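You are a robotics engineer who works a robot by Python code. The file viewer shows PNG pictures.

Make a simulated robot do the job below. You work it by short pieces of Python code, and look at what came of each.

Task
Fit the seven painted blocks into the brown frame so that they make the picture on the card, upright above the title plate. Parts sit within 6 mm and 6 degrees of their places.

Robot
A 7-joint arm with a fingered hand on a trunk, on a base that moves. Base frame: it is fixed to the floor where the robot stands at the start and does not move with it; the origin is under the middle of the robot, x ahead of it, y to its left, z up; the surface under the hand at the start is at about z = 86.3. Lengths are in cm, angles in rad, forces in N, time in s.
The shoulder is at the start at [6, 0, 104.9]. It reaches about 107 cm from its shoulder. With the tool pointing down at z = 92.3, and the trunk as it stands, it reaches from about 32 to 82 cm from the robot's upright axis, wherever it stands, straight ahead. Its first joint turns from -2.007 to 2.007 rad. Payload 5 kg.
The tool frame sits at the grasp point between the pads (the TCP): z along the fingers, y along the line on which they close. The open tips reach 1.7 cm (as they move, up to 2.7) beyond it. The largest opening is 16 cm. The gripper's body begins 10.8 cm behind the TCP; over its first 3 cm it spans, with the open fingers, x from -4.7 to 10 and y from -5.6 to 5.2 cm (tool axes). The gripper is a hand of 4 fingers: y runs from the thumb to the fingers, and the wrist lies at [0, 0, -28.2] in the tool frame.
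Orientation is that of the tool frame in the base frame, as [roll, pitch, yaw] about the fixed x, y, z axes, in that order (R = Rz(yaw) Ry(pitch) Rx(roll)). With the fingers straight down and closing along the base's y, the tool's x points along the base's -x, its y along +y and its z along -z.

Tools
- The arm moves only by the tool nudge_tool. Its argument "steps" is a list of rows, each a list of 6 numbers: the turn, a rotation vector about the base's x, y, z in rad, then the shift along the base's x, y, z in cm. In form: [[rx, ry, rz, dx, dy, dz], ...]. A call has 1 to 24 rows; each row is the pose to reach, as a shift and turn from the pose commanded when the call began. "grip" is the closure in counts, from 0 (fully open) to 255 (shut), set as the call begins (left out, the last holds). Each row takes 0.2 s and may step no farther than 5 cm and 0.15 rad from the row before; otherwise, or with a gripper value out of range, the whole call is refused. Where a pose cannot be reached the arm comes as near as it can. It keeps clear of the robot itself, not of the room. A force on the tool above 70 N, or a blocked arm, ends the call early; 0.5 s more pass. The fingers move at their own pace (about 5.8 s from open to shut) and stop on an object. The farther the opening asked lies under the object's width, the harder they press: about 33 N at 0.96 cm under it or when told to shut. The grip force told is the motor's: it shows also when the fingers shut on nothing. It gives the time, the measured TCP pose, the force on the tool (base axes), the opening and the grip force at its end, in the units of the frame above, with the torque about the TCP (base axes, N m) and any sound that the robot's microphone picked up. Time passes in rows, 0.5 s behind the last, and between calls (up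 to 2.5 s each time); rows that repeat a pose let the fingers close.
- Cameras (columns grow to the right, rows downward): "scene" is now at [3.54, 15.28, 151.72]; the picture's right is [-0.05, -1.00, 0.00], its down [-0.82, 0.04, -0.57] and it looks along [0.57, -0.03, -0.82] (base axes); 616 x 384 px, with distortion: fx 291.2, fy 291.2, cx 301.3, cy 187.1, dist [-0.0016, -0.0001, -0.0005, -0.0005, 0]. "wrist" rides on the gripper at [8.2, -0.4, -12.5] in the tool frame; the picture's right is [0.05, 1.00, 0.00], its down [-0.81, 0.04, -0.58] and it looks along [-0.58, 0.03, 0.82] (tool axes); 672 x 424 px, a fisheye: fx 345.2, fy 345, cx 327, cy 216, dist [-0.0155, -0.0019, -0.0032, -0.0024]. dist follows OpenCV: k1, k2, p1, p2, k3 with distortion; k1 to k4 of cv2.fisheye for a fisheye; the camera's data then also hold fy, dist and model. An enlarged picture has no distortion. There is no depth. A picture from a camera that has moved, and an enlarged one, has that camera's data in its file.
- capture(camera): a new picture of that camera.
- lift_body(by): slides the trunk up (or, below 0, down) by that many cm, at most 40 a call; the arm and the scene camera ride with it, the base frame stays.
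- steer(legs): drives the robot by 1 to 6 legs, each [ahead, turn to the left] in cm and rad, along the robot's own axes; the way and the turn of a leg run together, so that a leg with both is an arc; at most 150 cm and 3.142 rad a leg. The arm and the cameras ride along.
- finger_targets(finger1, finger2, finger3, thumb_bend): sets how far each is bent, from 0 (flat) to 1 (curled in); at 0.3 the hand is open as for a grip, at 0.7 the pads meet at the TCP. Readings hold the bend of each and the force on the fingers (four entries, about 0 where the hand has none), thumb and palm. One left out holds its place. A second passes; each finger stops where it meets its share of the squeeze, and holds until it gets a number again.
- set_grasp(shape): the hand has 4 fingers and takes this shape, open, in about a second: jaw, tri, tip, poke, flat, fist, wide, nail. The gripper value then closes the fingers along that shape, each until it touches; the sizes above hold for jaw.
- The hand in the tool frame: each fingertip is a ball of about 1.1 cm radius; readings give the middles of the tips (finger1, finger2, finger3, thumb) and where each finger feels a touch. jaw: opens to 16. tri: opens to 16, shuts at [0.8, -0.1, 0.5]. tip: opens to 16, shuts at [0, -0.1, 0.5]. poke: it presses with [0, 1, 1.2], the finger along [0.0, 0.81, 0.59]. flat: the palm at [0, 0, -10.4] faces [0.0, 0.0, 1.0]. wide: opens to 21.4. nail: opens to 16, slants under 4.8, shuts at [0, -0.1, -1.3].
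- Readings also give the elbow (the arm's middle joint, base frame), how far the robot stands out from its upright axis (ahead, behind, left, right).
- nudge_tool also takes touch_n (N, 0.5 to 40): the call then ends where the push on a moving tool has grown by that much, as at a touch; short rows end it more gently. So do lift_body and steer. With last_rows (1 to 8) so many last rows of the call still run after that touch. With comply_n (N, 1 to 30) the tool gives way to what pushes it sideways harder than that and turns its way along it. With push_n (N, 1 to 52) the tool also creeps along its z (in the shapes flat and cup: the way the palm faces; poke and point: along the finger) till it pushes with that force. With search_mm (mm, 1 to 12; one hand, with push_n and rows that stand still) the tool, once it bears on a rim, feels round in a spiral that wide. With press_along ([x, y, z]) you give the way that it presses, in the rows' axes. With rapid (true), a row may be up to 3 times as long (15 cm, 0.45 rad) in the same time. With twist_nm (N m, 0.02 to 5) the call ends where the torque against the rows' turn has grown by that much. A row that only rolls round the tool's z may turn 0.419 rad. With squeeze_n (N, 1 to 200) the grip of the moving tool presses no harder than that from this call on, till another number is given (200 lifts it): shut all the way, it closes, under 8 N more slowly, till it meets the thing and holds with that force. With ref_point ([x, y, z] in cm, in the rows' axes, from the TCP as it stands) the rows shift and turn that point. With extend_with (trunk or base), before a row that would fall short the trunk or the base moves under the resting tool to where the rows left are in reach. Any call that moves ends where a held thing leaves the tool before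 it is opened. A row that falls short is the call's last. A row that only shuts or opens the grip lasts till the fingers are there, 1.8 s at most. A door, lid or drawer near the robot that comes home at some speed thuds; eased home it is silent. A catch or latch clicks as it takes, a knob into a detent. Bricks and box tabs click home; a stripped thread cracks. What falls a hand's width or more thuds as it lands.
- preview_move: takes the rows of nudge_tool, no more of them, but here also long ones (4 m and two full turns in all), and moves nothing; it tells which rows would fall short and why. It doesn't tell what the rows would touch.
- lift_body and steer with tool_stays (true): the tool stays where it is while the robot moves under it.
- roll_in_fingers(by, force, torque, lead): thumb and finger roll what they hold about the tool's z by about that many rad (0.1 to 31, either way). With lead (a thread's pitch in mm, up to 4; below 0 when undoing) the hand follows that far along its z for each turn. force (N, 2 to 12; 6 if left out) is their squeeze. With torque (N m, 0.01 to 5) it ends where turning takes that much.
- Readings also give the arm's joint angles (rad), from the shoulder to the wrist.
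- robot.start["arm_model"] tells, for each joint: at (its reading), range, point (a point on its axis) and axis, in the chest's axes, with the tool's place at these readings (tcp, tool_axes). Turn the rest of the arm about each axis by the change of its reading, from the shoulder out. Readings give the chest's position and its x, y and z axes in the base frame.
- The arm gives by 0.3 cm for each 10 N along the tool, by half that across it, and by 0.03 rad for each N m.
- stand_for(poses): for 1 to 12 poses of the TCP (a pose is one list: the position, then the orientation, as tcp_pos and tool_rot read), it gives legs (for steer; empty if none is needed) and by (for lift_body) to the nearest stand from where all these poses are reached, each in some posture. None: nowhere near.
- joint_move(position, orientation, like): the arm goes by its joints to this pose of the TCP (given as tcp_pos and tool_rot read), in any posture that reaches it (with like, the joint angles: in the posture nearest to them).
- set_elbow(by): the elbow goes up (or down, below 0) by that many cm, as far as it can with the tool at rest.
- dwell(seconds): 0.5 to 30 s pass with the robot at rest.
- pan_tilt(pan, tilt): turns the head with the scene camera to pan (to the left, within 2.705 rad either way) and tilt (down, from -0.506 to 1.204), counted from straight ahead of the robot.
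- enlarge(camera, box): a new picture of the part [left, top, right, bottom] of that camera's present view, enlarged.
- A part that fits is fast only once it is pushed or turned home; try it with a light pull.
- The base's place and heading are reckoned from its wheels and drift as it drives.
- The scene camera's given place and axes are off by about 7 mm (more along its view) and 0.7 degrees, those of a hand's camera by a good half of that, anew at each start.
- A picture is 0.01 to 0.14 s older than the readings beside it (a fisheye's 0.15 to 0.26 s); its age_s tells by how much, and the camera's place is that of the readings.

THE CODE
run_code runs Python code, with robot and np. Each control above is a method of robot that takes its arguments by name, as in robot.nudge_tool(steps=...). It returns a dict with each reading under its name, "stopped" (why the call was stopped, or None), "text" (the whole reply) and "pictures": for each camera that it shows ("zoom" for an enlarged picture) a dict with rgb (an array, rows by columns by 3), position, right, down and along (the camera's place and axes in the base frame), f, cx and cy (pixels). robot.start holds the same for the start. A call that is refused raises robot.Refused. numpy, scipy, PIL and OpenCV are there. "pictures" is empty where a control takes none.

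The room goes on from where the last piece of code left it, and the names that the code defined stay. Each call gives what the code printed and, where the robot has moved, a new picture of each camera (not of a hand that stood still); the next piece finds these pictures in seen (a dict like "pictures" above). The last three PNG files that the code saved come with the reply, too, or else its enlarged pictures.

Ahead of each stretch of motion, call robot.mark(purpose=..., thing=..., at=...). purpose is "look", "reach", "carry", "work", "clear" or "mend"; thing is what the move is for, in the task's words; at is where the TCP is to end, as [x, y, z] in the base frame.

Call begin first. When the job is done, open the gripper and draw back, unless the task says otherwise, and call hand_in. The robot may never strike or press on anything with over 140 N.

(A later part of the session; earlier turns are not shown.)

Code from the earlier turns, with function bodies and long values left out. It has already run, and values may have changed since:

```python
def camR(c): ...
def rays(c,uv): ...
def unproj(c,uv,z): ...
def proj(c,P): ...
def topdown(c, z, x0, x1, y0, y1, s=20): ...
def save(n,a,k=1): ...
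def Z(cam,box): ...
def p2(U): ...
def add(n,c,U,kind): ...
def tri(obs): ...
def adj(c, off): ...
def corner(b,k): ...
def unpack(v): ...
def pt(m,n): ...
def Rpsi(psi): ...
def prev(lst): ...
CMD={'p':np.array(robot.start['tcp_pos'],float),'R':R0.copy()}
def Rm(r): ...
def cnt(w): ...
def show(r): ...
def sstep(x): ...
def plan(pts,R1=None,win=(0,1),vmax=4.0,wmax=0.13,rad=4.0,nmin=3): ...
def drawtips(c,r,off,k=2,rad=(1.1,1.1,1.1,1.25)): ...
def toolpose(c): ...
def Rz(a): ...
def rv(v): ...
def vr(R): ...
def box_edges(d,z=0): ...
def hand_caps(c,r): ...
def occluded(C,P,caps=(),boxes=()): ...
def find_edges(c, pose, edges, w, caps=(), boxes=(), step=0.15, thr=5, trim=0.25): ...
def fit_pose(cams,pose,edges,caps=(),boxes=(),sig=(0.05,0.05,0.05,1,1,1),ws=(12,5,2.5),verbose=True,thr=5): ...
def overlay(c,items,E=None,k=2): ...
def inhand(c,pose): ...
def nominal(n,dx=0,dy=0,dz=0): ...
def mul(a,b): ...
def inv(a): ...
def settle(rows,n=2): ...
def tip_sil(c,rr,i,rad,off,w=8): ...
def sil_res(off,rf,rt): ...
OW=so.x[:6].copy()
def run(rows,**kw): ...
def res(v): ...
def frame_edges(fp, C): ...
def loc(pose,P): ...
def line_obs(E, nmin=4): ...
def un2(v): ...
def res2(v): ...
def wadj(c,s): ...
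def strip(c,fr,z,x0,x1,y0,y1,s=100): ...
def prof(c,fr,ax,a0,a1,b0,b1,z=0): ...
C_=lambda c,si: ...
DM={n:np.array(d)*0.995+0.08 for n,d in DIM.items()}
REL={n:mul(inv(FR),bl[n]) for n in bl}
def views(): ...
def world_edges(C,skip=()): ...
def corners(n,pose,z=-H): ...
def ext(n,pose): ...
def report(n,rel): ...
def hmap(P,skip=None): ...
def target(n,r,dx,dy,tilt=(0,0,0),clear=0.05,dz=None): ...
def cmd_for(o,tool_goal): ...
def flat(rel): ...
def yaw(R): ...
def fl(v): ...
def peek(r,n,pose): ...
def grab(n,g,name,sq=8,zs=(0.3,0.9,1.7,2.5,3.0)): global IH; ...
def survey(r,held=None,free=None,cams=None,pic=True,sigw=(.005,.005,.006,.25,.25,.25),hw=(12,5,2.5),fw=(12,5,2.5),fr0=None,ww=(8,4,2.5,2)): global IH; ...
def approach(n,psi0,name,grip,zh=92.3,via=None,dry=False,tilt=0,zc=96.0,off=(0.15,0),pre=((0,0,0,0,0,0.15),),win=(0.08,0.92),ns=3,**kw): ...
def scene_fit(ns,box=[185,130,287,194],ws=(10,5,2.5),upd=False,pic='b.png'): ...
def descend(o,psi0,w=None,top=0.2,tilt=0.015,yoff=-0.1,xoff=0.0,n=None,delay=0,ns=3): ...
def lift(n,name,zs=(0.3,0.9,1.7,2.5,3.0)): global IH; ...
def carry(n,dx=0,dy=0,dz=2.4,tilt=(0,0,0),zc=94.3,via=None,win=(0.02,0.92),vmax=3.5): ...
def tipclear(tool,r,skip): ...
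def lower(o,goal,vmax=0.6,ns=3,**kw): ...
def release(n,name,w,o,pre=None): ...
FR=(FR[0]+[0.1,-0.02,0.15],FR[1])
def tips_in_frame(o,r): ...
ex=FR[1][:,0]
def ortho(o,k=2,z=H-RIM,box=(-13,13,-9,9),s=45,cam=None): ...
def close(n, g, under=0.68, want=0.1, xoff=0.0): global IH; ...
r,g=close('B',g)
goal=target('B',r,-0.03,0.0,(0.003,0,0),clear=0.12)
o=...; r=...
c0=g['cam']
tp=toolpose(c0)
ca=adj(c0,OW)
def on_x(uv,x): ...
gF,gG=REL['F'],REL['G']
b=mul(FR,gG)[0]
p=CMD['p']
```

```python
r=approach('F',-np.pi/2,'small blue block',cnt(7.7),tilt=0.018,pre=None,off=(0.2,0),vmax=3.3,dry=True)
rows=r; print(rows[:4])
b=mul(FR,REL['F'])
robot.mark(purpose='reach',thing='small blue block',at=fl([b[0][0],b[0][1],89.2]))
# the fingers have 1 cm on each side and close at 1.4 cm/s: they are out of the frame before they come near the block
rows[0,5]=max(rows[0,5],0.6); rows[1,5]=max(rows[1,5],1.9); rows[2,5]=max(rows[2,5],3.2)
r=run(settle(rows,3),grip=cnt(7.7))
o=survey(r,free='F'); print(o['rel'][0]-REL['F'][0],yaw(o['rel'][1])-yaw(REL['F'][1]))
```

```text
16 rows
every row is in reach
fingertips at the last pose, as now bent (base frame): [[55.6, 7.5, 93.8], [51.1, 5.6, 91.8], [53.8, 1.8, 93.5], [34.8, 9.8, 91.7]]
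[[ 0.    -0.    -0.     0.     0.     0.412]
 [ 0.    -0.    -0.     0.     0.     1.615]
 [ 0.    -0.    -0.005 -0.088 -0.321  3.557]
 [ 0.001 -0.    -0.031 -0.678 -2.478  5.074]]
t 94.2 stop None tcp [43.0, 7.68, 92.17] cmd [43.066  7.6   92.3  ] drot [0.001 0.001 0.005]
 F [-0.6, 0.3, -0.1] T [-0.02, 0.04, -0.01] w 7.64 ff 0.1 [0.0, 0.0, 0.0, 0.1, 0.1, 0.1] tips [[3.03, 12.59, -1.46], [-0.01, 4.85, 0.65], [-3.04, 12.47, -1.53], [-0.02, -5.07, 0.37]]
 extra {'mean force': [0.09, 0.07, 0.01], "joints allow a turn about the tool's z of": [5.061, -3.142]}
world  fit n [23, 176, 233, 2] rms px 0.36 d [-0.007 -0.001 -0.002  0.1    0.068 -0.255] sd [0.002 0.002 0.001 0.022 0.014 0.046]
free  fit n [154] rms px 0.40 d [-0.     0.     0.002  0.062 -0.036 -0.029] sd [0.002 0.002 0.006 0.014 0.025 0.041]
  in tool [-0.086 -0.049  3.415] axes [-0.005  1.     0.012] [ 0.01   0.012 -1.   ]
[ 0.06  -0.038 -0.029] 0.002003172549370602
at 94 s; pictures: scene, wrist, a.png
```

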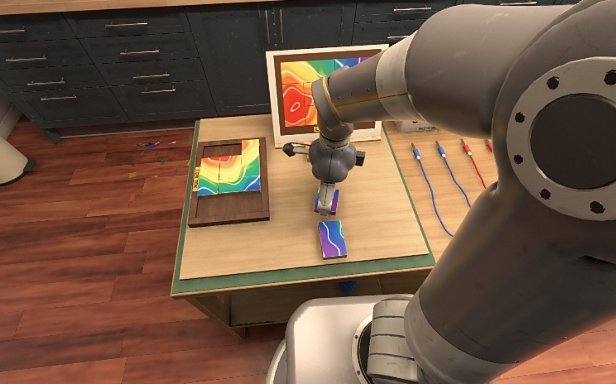

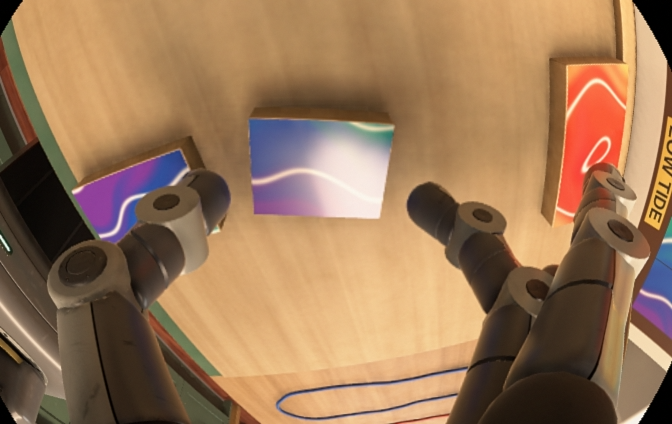

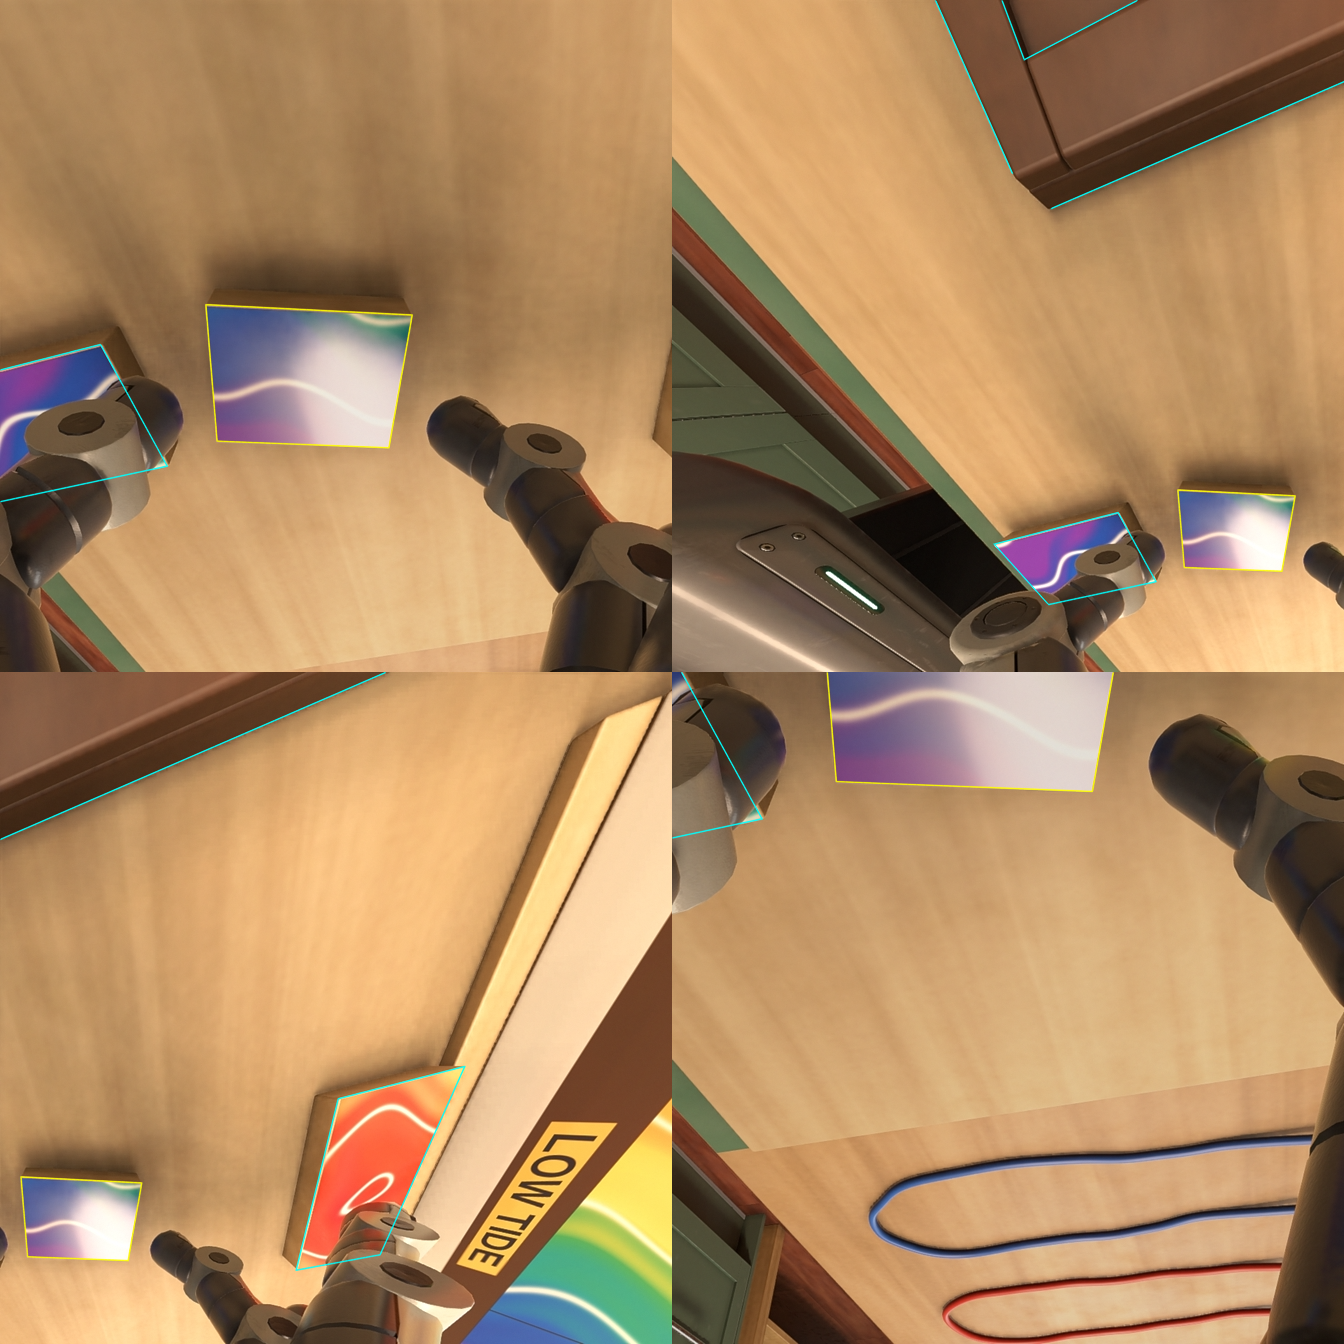

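```python
q=scene_fit('BCDE',box=[175,130,305,230],ws=(2,1.5,1.5))
r=descend(o,-np.pi/2,top=0.19,tilt=0.02,yoff=-0.13,xoff=-0.08,n=7)
g=peek(r,'F',o['pf'])
if max(r['finger forces'])<0.5: r,g=close('F',g,under=0.65,xoff=-0.04)
```

```text
B off [-0.087 -0.057  0.   ] rot [ 0.    -0.    -0.007] x [-6.213 -6.18   6.105  6.138] y [2.775 2.856 7.83  7.911]
C off [ 0.015 -0.094 -0.   ] rot [-0.     0.    -0.004] x [-1.617 -1.594  6.224  6.247] y [-3.036 -3.004  2.616  2.648]
D off [ 0.024 -0.031  0.   ] rot [ 0.    -0.    -0.003] x [-1.592 -1.575 11.722 11.739] y [-7.982 -7.935 -3.126 -3.079]
E off [ 0.048 -0.063  0.   ] rot [ 0. -0. -0.] x [-6.082 -6.081 -1.724 -1.723] y [-7.976 -7.976  2.651  2.651]
move [ 0.122 -0.026 -3.223] [-0.012 -0.006 -0.005]
t 96.3 stop None tcp [43.3, 7.55, 89.1] cmd [43.188  7.574 89.077] drot [0.002 0.007 0.005]
 F [0.5, -0.6, 4.1] T [0.04, 0.22, 0.05] w 7.64 ff 0.0 [0.0, 0.0, 0.1, 0.1, 4.3, 0.0] tips [[3.03, 12.59, -1.46], [-0.01, 4.85, 0.65], [-3.04, 12.47, -1.53], [-0.02, -5.07, 0.37]]
 extra {'mean force': [0.14, -1.06, 3.21], 'touch': [None, None, None, [0.68, -5.68, 1.61]], "joints allow a turn about the tool's z of": [5.061, -3.142]}
  fit n [138] rms px 0.34 d [ 0.009 -0.002  0.003 -0.038 -0.143  0.072] sd [0.006 0.008 0.006 0.015 0.026 0.036]
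  in tool [-0.19  -0.367  0.117] x axis [0.002 1.    0.015] normal [-0.013  0.015 -1.   ]
at 96 s; pictures: scene, wrist, b.png, a.png
```

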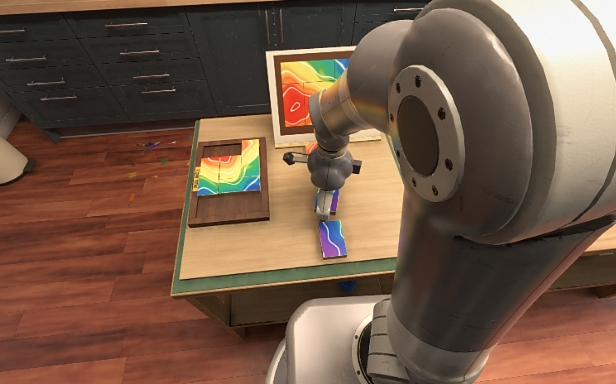

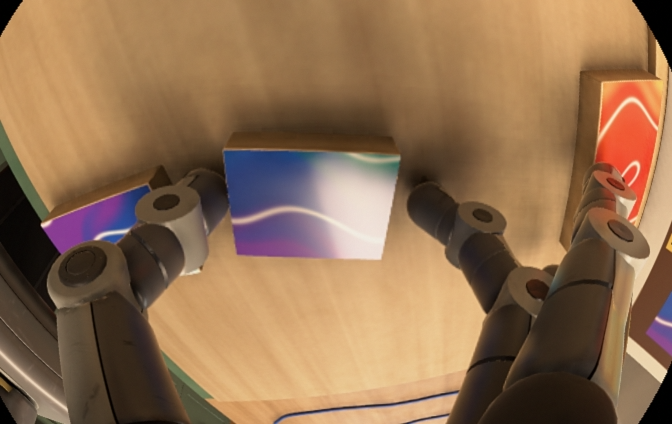

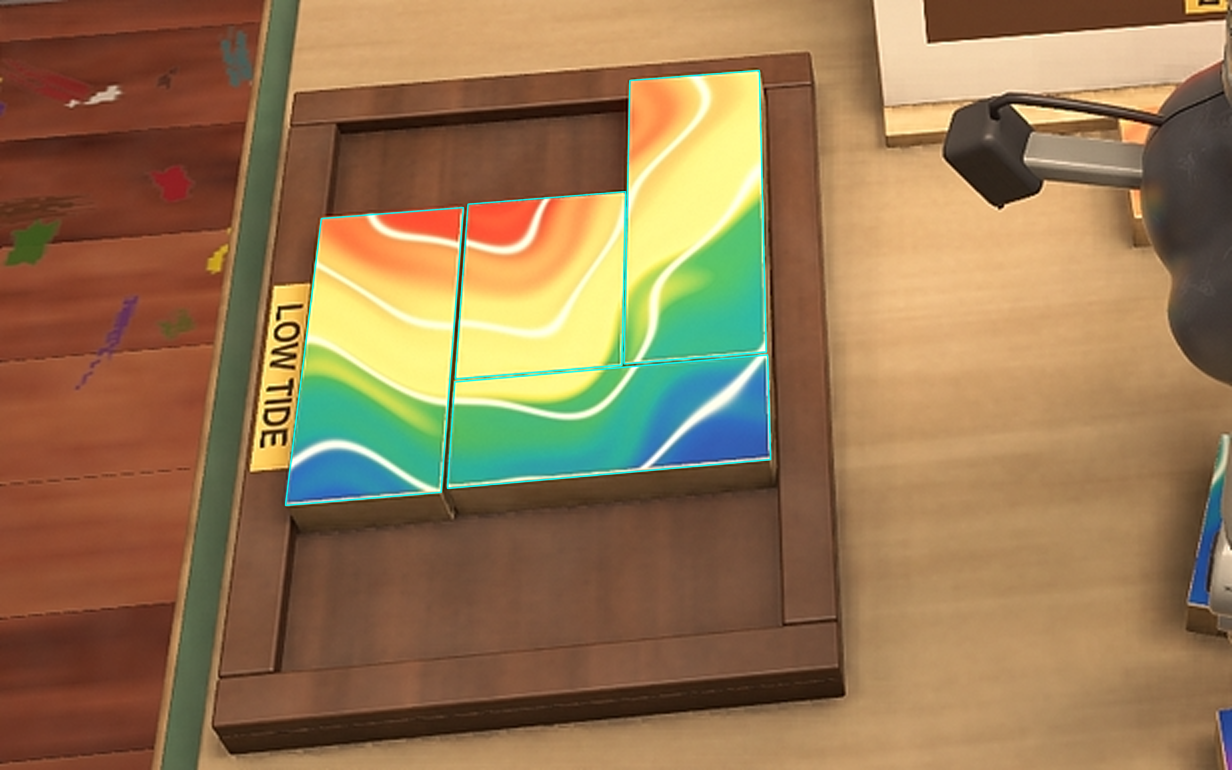

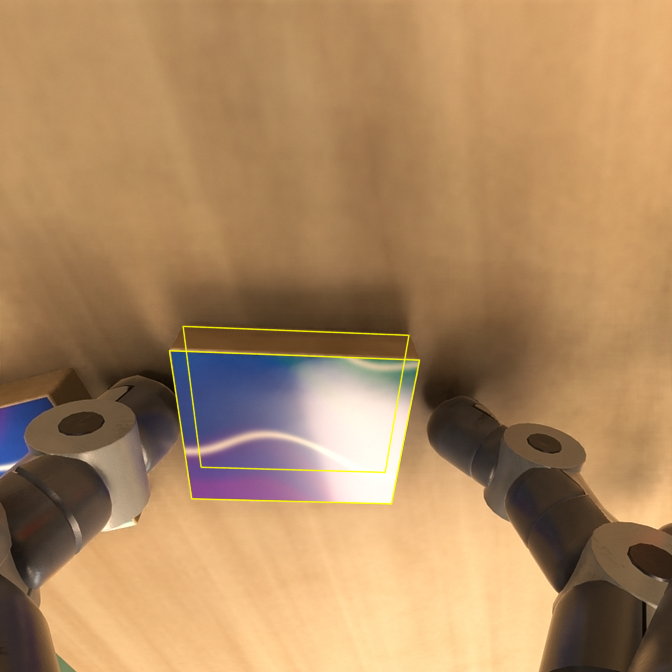

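```python
for n in 'BCDE':
    a,b=REL[n],q[n]; REL[n]=((a[0]+b[0])/2,Rz(yaw(b[1]@a[1].T)/2)@a[1])
d=g['tp'][1]@[-0.14,-0.12,0]
r=run([[0,0,0,d[0],d[1],0.17]]*4,grip=cnt(DM['F'][0]-0.65)); print(r['bend'])
g=peek(r,'F',g['pf']); IH=g['ih']
```

```text
t 97.6 stop None tcp [43.16, 7.47, 89.07] cmd [43.037  7.468 89.247] drot [0.001 0.005 0.004]
 F [-0.2, -0.1, 1.5] T [0.04, 0.07, -0.03] w 6.33 ff 7.3 [0.0, 12.3, 0.0, 0.0, 13.6, 0.1] tips [[3.05, 11.2, -0.41], [-0.05, 4.07, 0.62], [-3.02, 11.22, -0.44], [0.01, -4.53, 0.35]]
 extra {'mean force': [-0.91, 0.17, 1.34], 'touch': [None, [0.0, 3.44, 0.59], None, [0.14, -3.68, 0.6]], "joints allow a turn about the tool's z of": [5.061, -3.142]}
[0.13, 0.55, 0.12, 0.54]
  fit n [124] rms px 0.35 d [ 0.006 -0.     0.001  0.175  0.033  0.109] sd [0.006 0.008 0.006 0.017 0.028 0.042]
  in tool [-0.072 -0.093  0.122] x axis [0.006 1.    0.02 ] normal [-0.018  0.021 -1.   ]
at 98 s; pictures: scene, wrist, a.png
```

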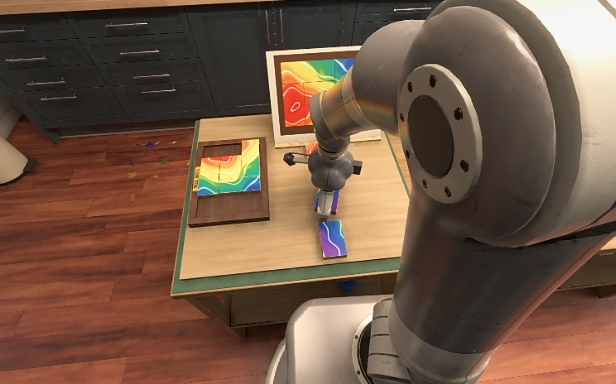

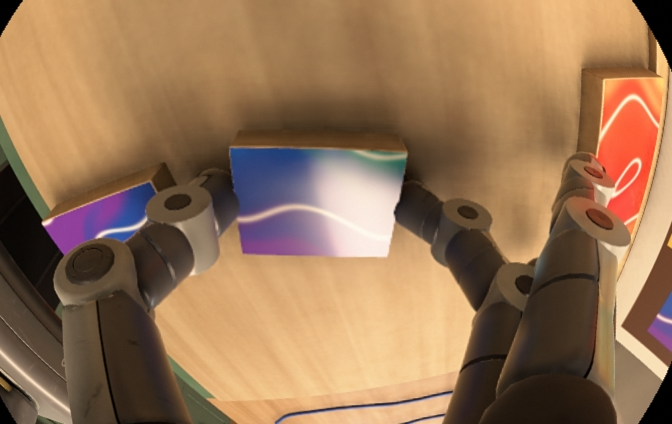

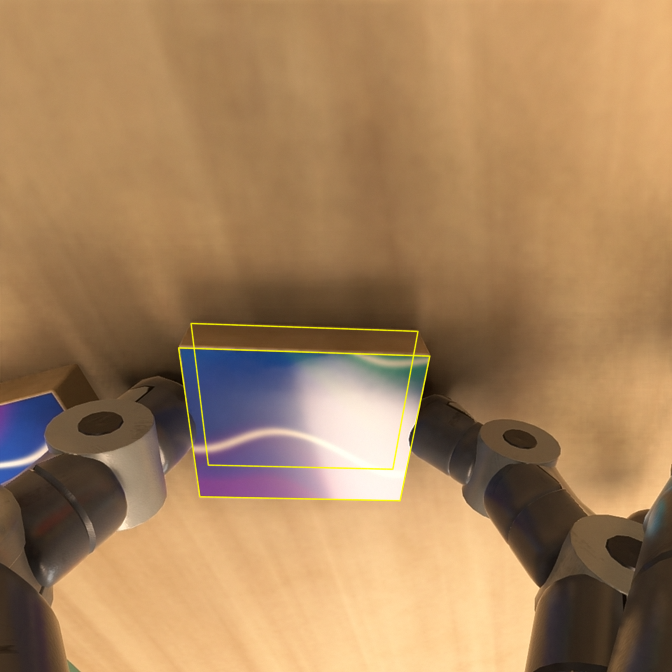

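```python
r=lift('F','small blue block')
r=carry('F',dx=-0.03,dz=2.5)
o=survey(r,held='F'); print(r['bend'])
goal=target('F',r,-0.03,0.04,(0.0,0,0),clear=0.12)
```

```text
t 98.9 stop None tcp [43.05, 7.7, 92.1] cmd [43.037  7.468 92.247] drot [0.001 0.001 0.007]
 F [-0.4, -0.5, -0.2] T [0.03, -0.01, 0.03] w 6.42 ff 7.2 [0.0, 7.1, 0.0, 0.0, 7.1, 0.0] tips [[3.03, 9.53, 0.38], [-0.06, 4.23, 0.64], [-3.01, 9.52, 0.4], [0.01, -4.53, 0.35]]
 extra {'touch': [None, [0.02, 3.4, 0.58], None, [0.01, -3.5, 0.31]], "joints allow a turn about the tool's z of": [5.061, -3.142]}
  fit n [126] rms px 0.32 d [-0.     0.002 -0.001  0.041 -0.025 -0.042] sd [0.006 0.008 0.006 0.016 0.029 0.043]
  in tool [-0.086 -0.049  0.165] x axis [0.005 1.    0.022] normal [-0.017  0.022 -1.   ]
18 rows
every row is in reach
fingertips at the last pose, as now bent (base frame): [[45.9, 27.5, 92.7], [42.7, 32.7, 92.4], [39.9, 27.2, 92.8], [42.3, 41.4, 92.4]]
t 103.2 stop None tcp [42.53, 36.95, 92.83] cmd [42.486 36.853 92.982] drot [-0.    -0.001  0.003]
 F [-0.6, -0.7, -1.4] T [0.01, 0.01, 0.03] w 6.42 ff 6.7 [0.1, 6.9, 0.1, 0.0, 7.0, 0.0] tips [[3.03, 9.53, 0.38], [-0.06, 4.23, 0.64], [-3.01, 9.52, 0.4], [0.01, -4.53, 0.35]]
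 extra {'mean force': [0.09, -0.09, -0.57], 'touch': [None, [-0.07, 3.41, 0.55], None, [-0.05, -3.51, 0.36]], "joints allow a turn about the tool's z of": [2.793, -5.061]}
held  fit n [126] rms px 0.34 d [-0.001 -0.001  0.003  0.002  0.006 -0.003] sd [0.011 0.007 0.006 0.031 0.017 0.046]
  in hand [-0.083 -0.055  0.168] normal [-0.018  0.021 -1.   ]
world  fit n [498, 533, 723, 11] rms px 0.41 d [-0.002  0.005  0.001 -0.14  -0.046 -0.012] sd [0.001 0.001 0.001 0.004 0.004 0.007]
F off [0.345 0.127 2.552] rot [ 0.001 -0.004  0.004] x [-11.395 -11.367  -5.942  -5.914] y [1.193 1.215 8.039 8.061]
[0.27, 0.54, 0.27, 0.54]
clearances [0.12  1.504 1.287 0.797 1.386] dz 1.3864775296205765
at 103 s; pictures: scene, wrist, a.png
```

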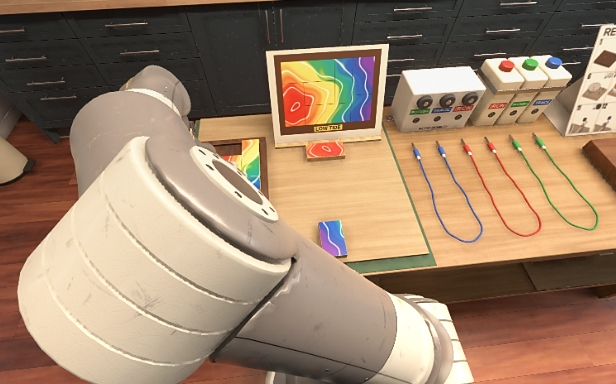

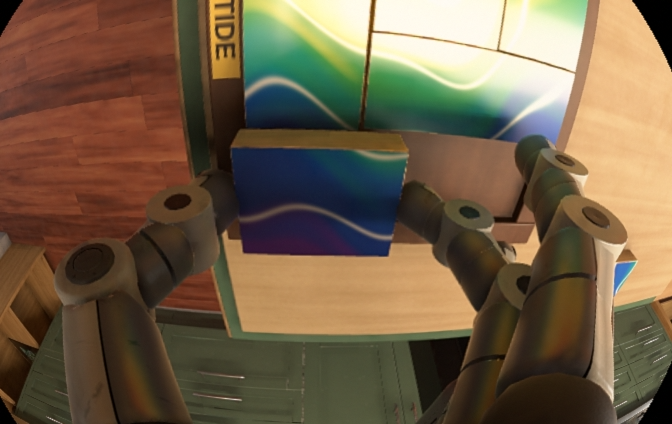

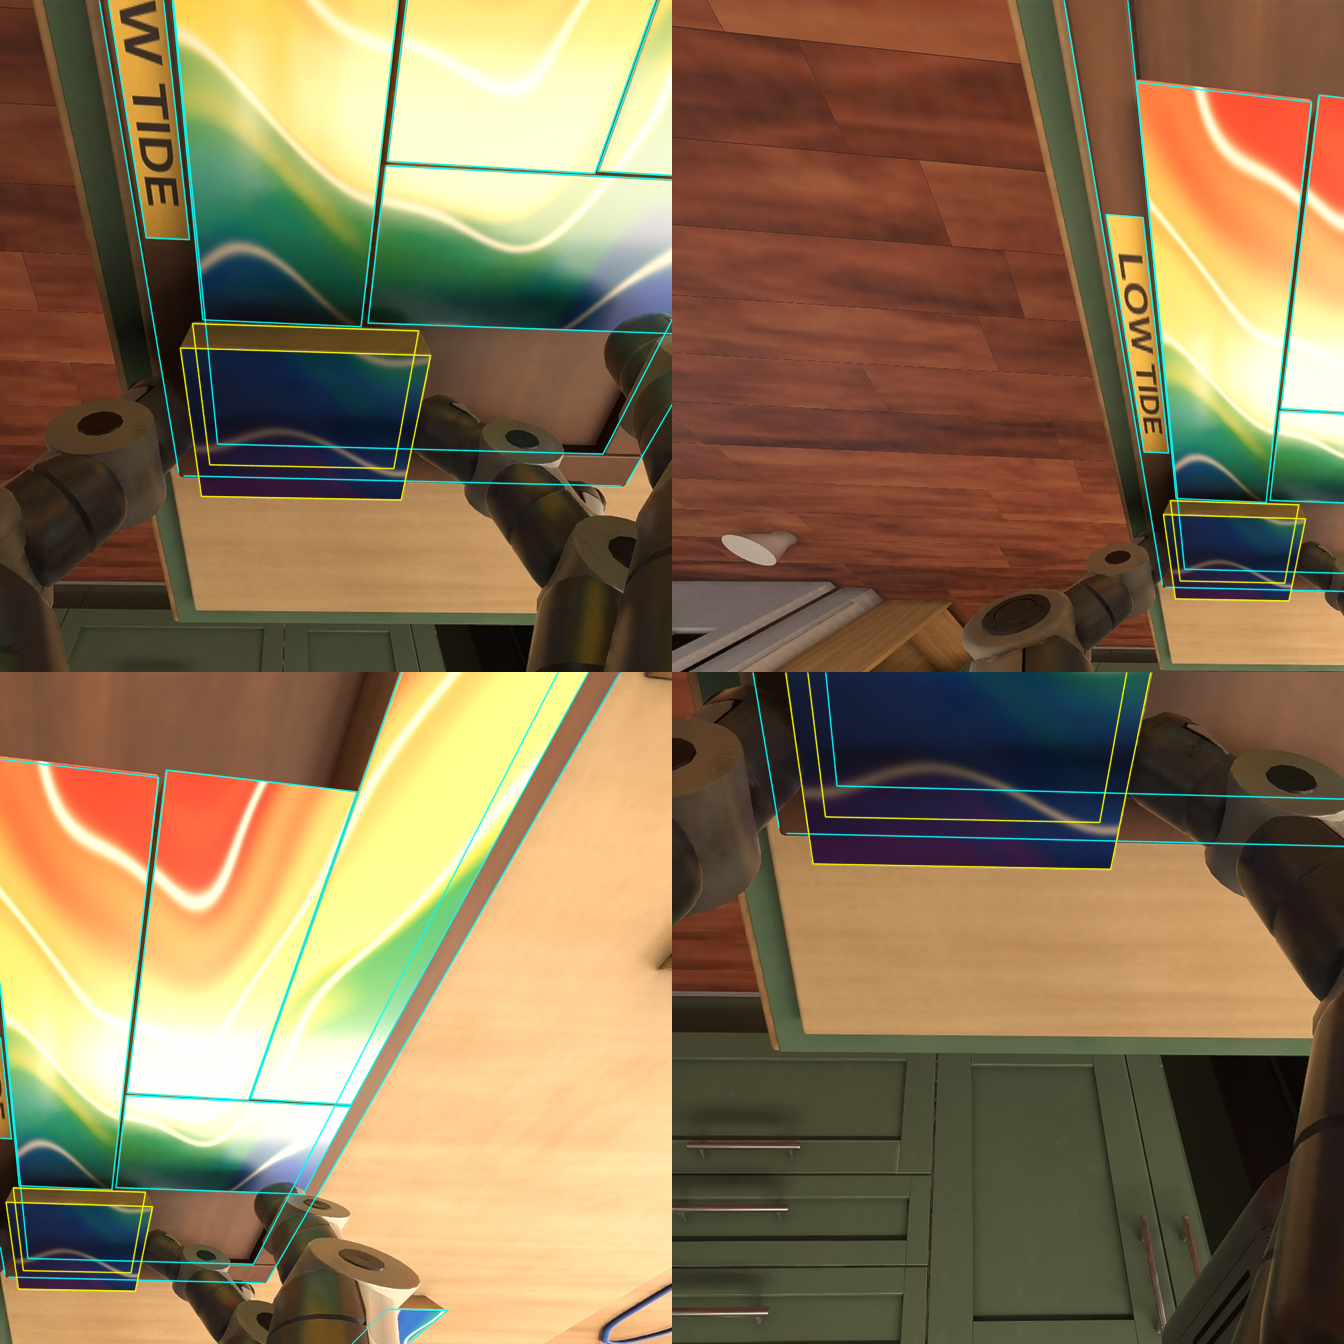

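```python
tF=(-0.05,0,0)
goal=target('F',r,-0.03,0.02,tF,dz=2.0)
r=lower(o,goal,vmax=0.4)
o=survey(r,held='F',hw=(3,2.5,2),pic=False)
goal=target('F',r,-0.03,0.02,tF,clear=0.13)
r=lower(o,goal,vmax=0.45)
o=survey(r,held='F',hw=(3,2.5,2)); print(tipclear(mul(inv(o['fr']),o['tp']),r,'F'))
```

```text
clearances [1.212 2.33  2.376 1.158 1.829] dz 2.0
move [-0.37  -0.031 -0.55 ] [-0.051  0.001 -0.004]
t 104.5 stop None tcp [42.17, 36.89, 92.39] cmd [42.116 36.822 92.432] drot [-0.001  0.002 -0.003]
 F [0.4, -0.6, -0.3] T [-0.01, 0.01, 0.01] w 6.42 ff 6.7 [0.0, 7.0, 0.0, 0.0, 7.1, 0.0] tips [[3.03, 9.53, 0.38], [-0.06, 4.23, 0.64], [-3.01, 9.52, 0.4], [0.01, -4.53, 0.35]]
 extra {'mean force': [0.0, -0.21, -0.47], 'touch': [None, [-0.01, 3.37, 0.53], None, [-0.05, -3.52, 0.4]], "joints allow a turn about the tool's z of": [2.793, -5.061]}
held  fit n [127] rms px 0.33 d [ 0.    -0.    -0.    -0.003  0.001 -0.003] sd [0.004 0.003 0.004 0.02  0.014 0.028]
  in hand [-0.086 -0.056  0.171] normal [-0.018  0.021 -1.   ]
world  fit n [465, 538, 692, 8] rms px 0.41 d [-0.003  0.003  0.001 -0.122  0.005 -0.034] sd [0.001 0.001 0.001 0.004 0.003 0.007]
F off [-0.113 -0.029  2.01 ] rot [-0.048  0.004 -0.004] x [-11.853 -11.825  -6.401  -6.372] y [1.04  1.064 7.878 7.902]
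clearances [0.184 1.303 1.349 0.13  0.798] dz 0.969115077669907
move [ 0.069  0.053 -1.041] [-0.002 -0.004  0.004]
t 106.0 stop None tcp [42.27, 36.99, 91.37] cmd [42.185 36.875 91.39 ] drot [ 0.003 -0.     0.002]
 F [-0.5, -0.6, 0.5] T [0.05, -0.01, 0.01] w 6.42 ff 7.0 [0.0, 7.0, 0.0, 0.0, 8.0, 0.1] tips [[3.03, 9.53, 0.38], [-0.06, 4.23, 0.64], [-3.01, 9.52, 0.4], [0.01, -4.53, 0.35]]
 extra {'mean force': [-0.01, 0.01, -0.18], 'touch': [None, [0.02, 3.37, 0.58], None, [0.07, -3.77, 0.63]], "joints allow a turn about the tool's z of": [2.793, -5.061]}
held  fit n [125] rms px 0.40 d [ 0.    -0.001 -0.001  0.009 -0.012  0.016] sd [0.004 0.004 0.005 0.021 0.016 0.03 ]
  in hand [-0.078 -0.042  0.156] normal [-0.019  0.021 -1.   ]
world  fit n [441, 531, 674, 18] rms px 0.41 d [-0.003  0.002  0.001 -0.165  0.105 -0.056] sd [0.001 0.001 0.001 0.004 0.003 0.006]
F off [-0.081  0.033  1.103] rot [-0.049 -0.005  0.004] x [-11.82  -11.795  -6.367  -6.342] y [1.104 1.125 7.942 7.963]
[0.303 1.415 1.44  0.256]
at 106 s; pictures: scene, wrist, a.png
```

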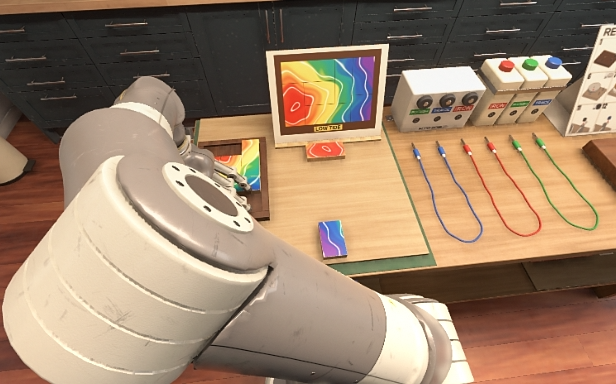

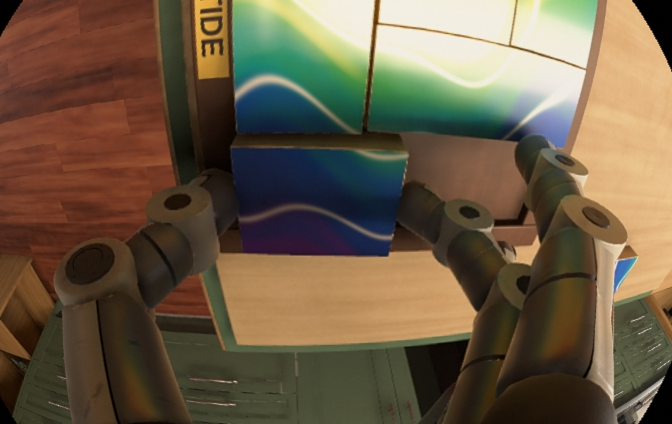

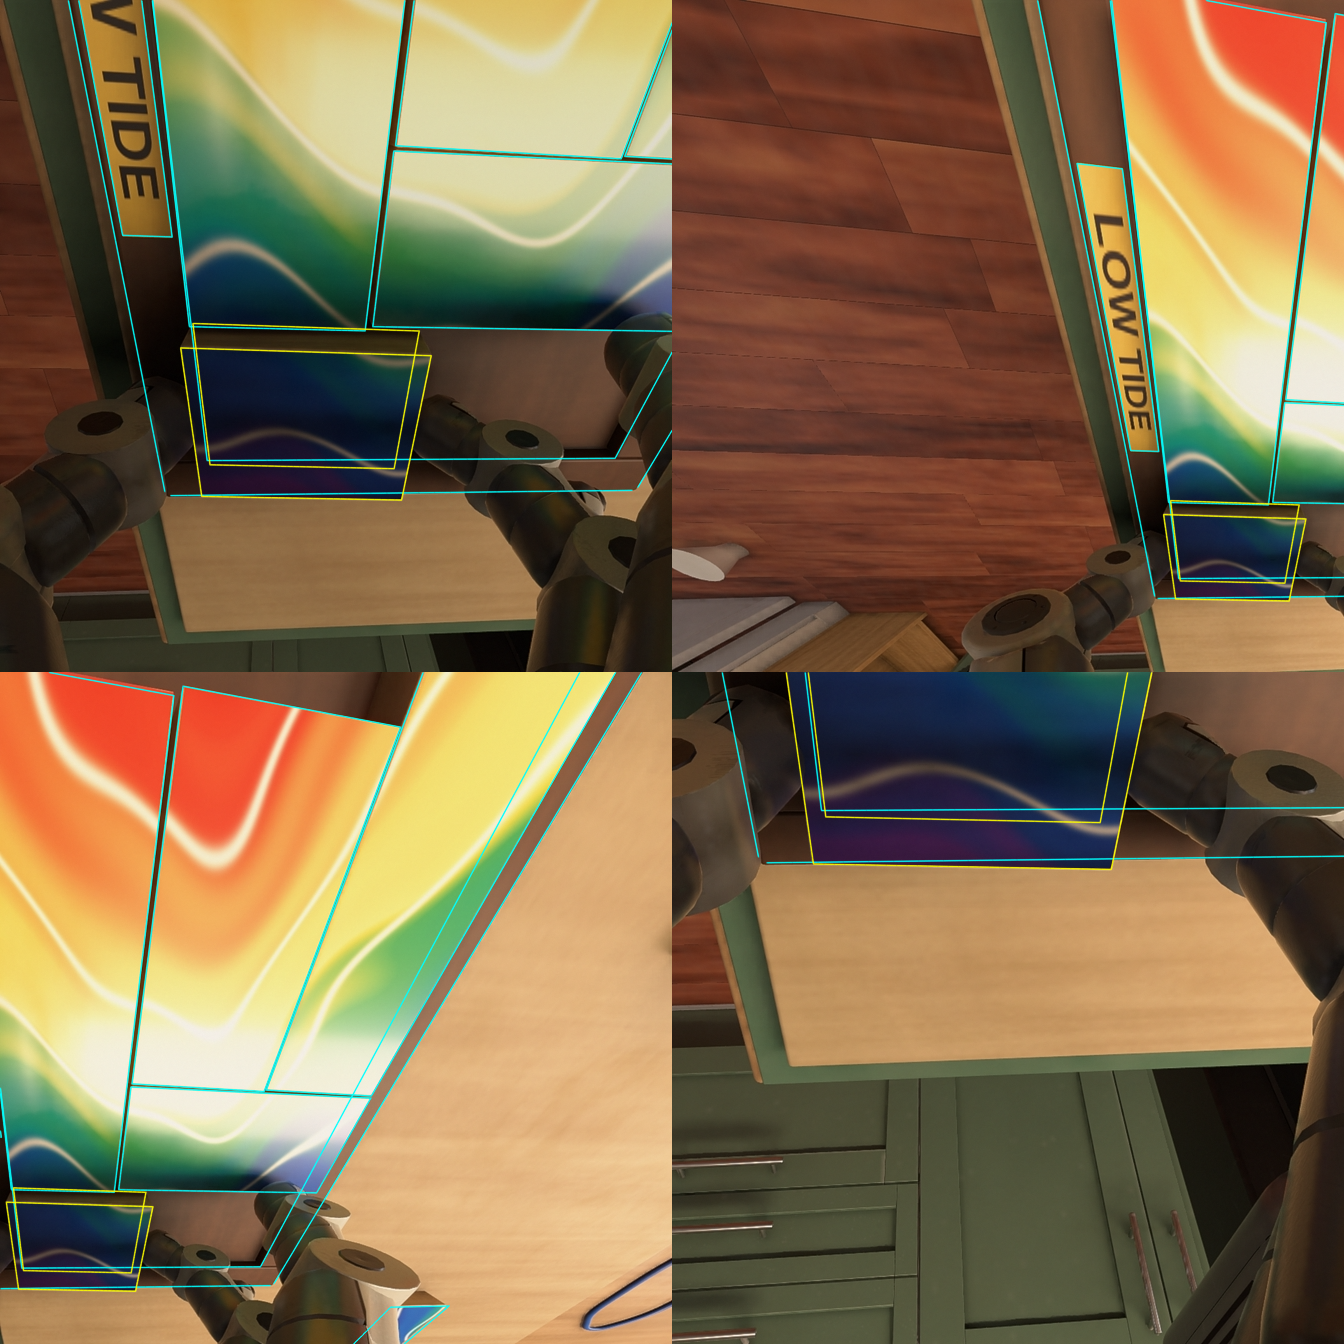

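```python
r=run(settle(np.array([np.r_[0,0,-0.002,ex*0.10+[0,-0.02,0.08]]]),3))
o=survey(r,held='F',hw=(3,2.5,2),pic=False)
x,y=ext('F',o['rel'])
if x[0]>-11.78 and y[-1]<7.99:
    r=release('F','small blue block',9.0,o)
    o=survey(r,free='F',fw=(6,3,2),pic=False); report('F',o['rel'])
    c=Z('wrist',[120,0,600,380]); save('a.png',c['rgb']); save('b.png',ortho(o,cam=c))
```

```text
t 106.9 stop None tcp [42.26, 36.88, 91.37] cmd [42.285 36.859 91.47 ] drot [ 0.001 -0.     0.005]
 F [-2.0, 0.0, 0.4] T [-0.01, 0.01, -0.02] w 6.42 ff 7.1 [0.1, 7.1, 0.0, 0.1, 6.9, 0.0] tips [[3.03, 9.53, 0.38], [-0.06, 4.23, 0.64], [-3.01, 9.52, 0.4], [0.01, -4.53, 0.35]]
 extra {'mean force': [-0.25, -0.17, -0.24], 'touch': [None, [-0.01, 3.35, 0.57], None, [-0.04, -3.54, 0.48]], "joints allow a turn about the tool's z of": [2.793, -5.061]}
held  fit n [125] rms px 0.38 d [ 0.    -0.001 -0.     0.007 -0.003  0.011] sd [0.004 0.003 0.005 0.02  0.016 0.03 ]
  in hand [-0.071 -0.038  0.145] normal [-0.019  0.021 -1.   ]
world  fit n [445, 541, 673, 20] rms px 0.42 d [-0.004  0.002  0.001 -0.053  0.108 -0.029] sd [0.001 0.001 0.001 0.004 0.003 0.006]
F off [-0.05   0.016  1.104] rot [-0.048 -0.006  0.003] x [-11.787 -11.766  -6.334  -6.313] y [1.088 1.106 7.926 7.944]
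at 107 s; pictures: scene, wrist, 271_zoom.png, 272_zoom.png, 273_zoom.png
```

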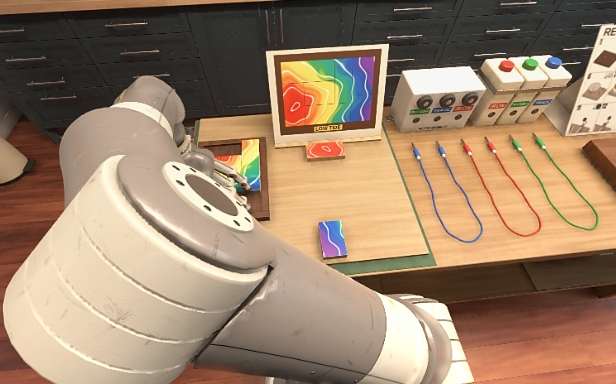

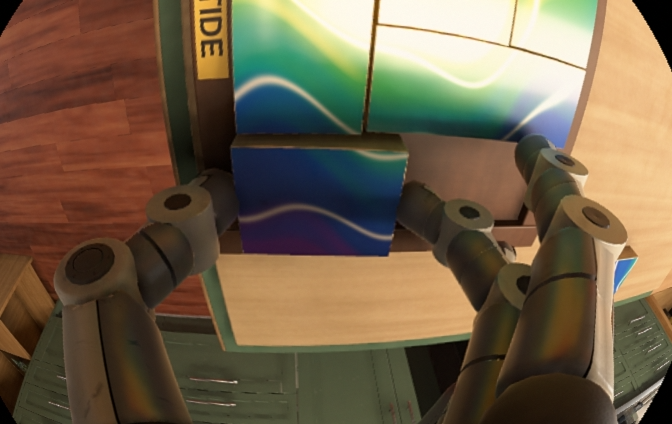

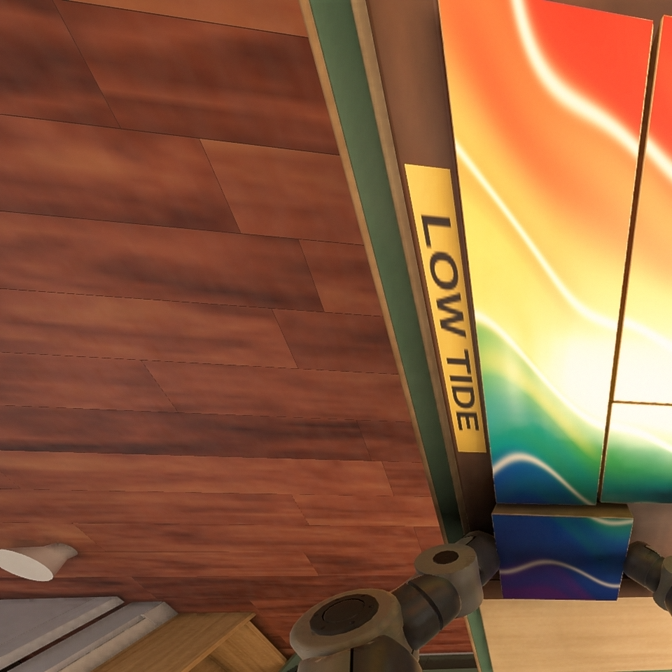

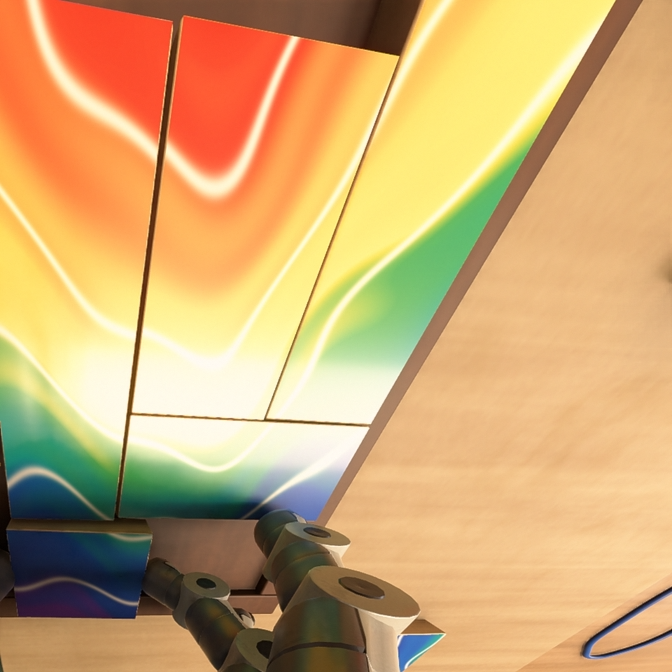

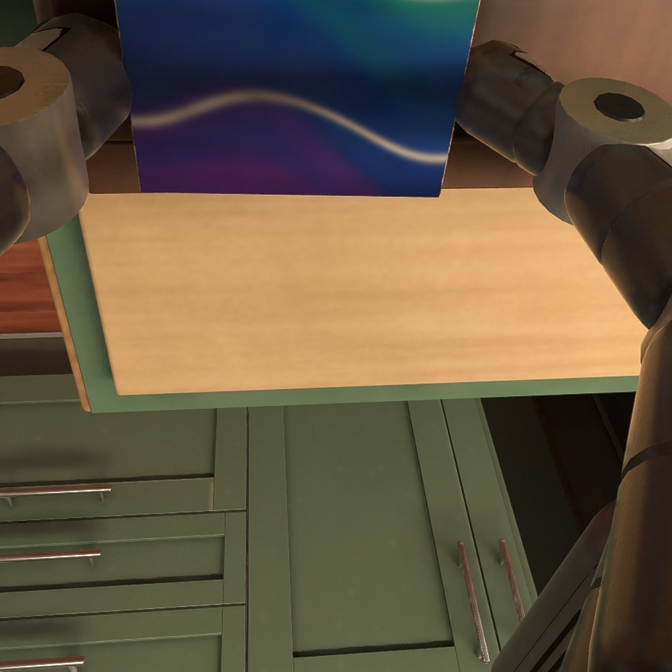

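```python
r=run(settle(np.array([np.r_[0,0,0,ex*0.06+[0,0,0.05]]]),2))
o=survey(r,held='F',hw=(3,2.5,2),pic=False)
x,y=ext('F',o['rel'])
if x[0]>-11.79 and y[-1]<8.0:
    r=release('F','small blue block',9.0,o)
    o=survey(r,free='F',fw=(6,3,2),pic=False); report('F',o['rel'])
    c=Z('wrist',[120,0,600,380]); save('a.png',c['rgb']); save('b.png',ortho(o,cam=c))
```

```text
t 107.7 stop None tcp [42.45, 36.74, 91.46] cmd [42.345 36.862 91.52 ] drot [0.001 0.002 0.005]
 F [-0.7, 0.3, 0.0] T [-0.01, 0.0, -0.01] w 6.42 ff 6.6 [0.0, 7.1, 0.0, 0.0, 7.0, 0.0] tips [[3.03, 9.53, 0.38], [-0.06, 4.23, 0.64], [-3.01, 9.52, 0.4], [0.01, -4.53, 0.35]]
 extra {'mean force': [-0.26, 0.17, -0.49], 'touch': [None, [-0.07, 3.33, 0.57], None, [0.05, -3.44, 0.39]], "joints allow a turn about the tool's z of": [2.793, -5.061]}
held  fit n [125] rms px 0.37 d [ 0.    -0.    -0.     0.01   0.     0.016] sd [0.004 0.003 0.005 0.02  0.015 0.029]
  in hand [-0.062 -0.037  0.129] normal [-0.02   0.021 -1.   ]
world  fit n [448, 535, 671, 15] rms px 0.41 d [-0.005  0.004 -0.001 -0.083 -0.065 -0.082] sd [0.001 0.001 0.001 0.004 0.003 0.006]
F off [ 0.021 -0.033  1.152] rot [-0.048 -0.006  0.003] x [-11.716 -11.695  -6.263  -6.242] y [1.038 1.057 7.876 7.895]
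t 109.7 stop None tcp [42.45, 36.73, 91.47] cmd [42.345 36.862 91.52 ] drot [0.001 0.002 0.005]
 F [-1.0, 0.6, -0.1] T [-0.03, 0.03, -0.01] w 8.95 ff 0.0 [0.0, 0.0, 0.0, 0.0, 0.1, 0.1] tips [[2.98, 12.5, -1.5], [0.01, 5.44, 0.49], [-3.03, 12.41, -1.35], [0.06, -5.85, 0.42]]
 extra {'mean force': [-0.12, -0.11, -0.1], "joints allow a turn about the tool's z of": [2.793, -5.061]}
[0.01, 0.48, 0.02, 0.48]
world  fit n [552, 599, 773, 101] rms px 0.46 d [-0.004  0.006  0.002 -0.146 -0.099 -0.113] sd [0.001 0.001 0.001 0.005 0.003 0.008]
free  fit n [150] rms px 0.57 d [ 0.    -0.     0.001  0.069  0.057 -0.014] sd [0.002 0.002 0.006 0.03  0.014 0.04 ]
  in tool [-0.036 -0.041  1.301] axes [0.011 0.998 0.07 ] [-0.011  0.07  -0.997]
F off [ 0.093  0.02  -0.013] rot [ 0.    -0.     0.005] x [-11.649 -11.618  -6.196  -6.165] y [1.085 1.109 7.931 7.955]
at 110 s; pictures: scene, wrist, a.png, b.png
```

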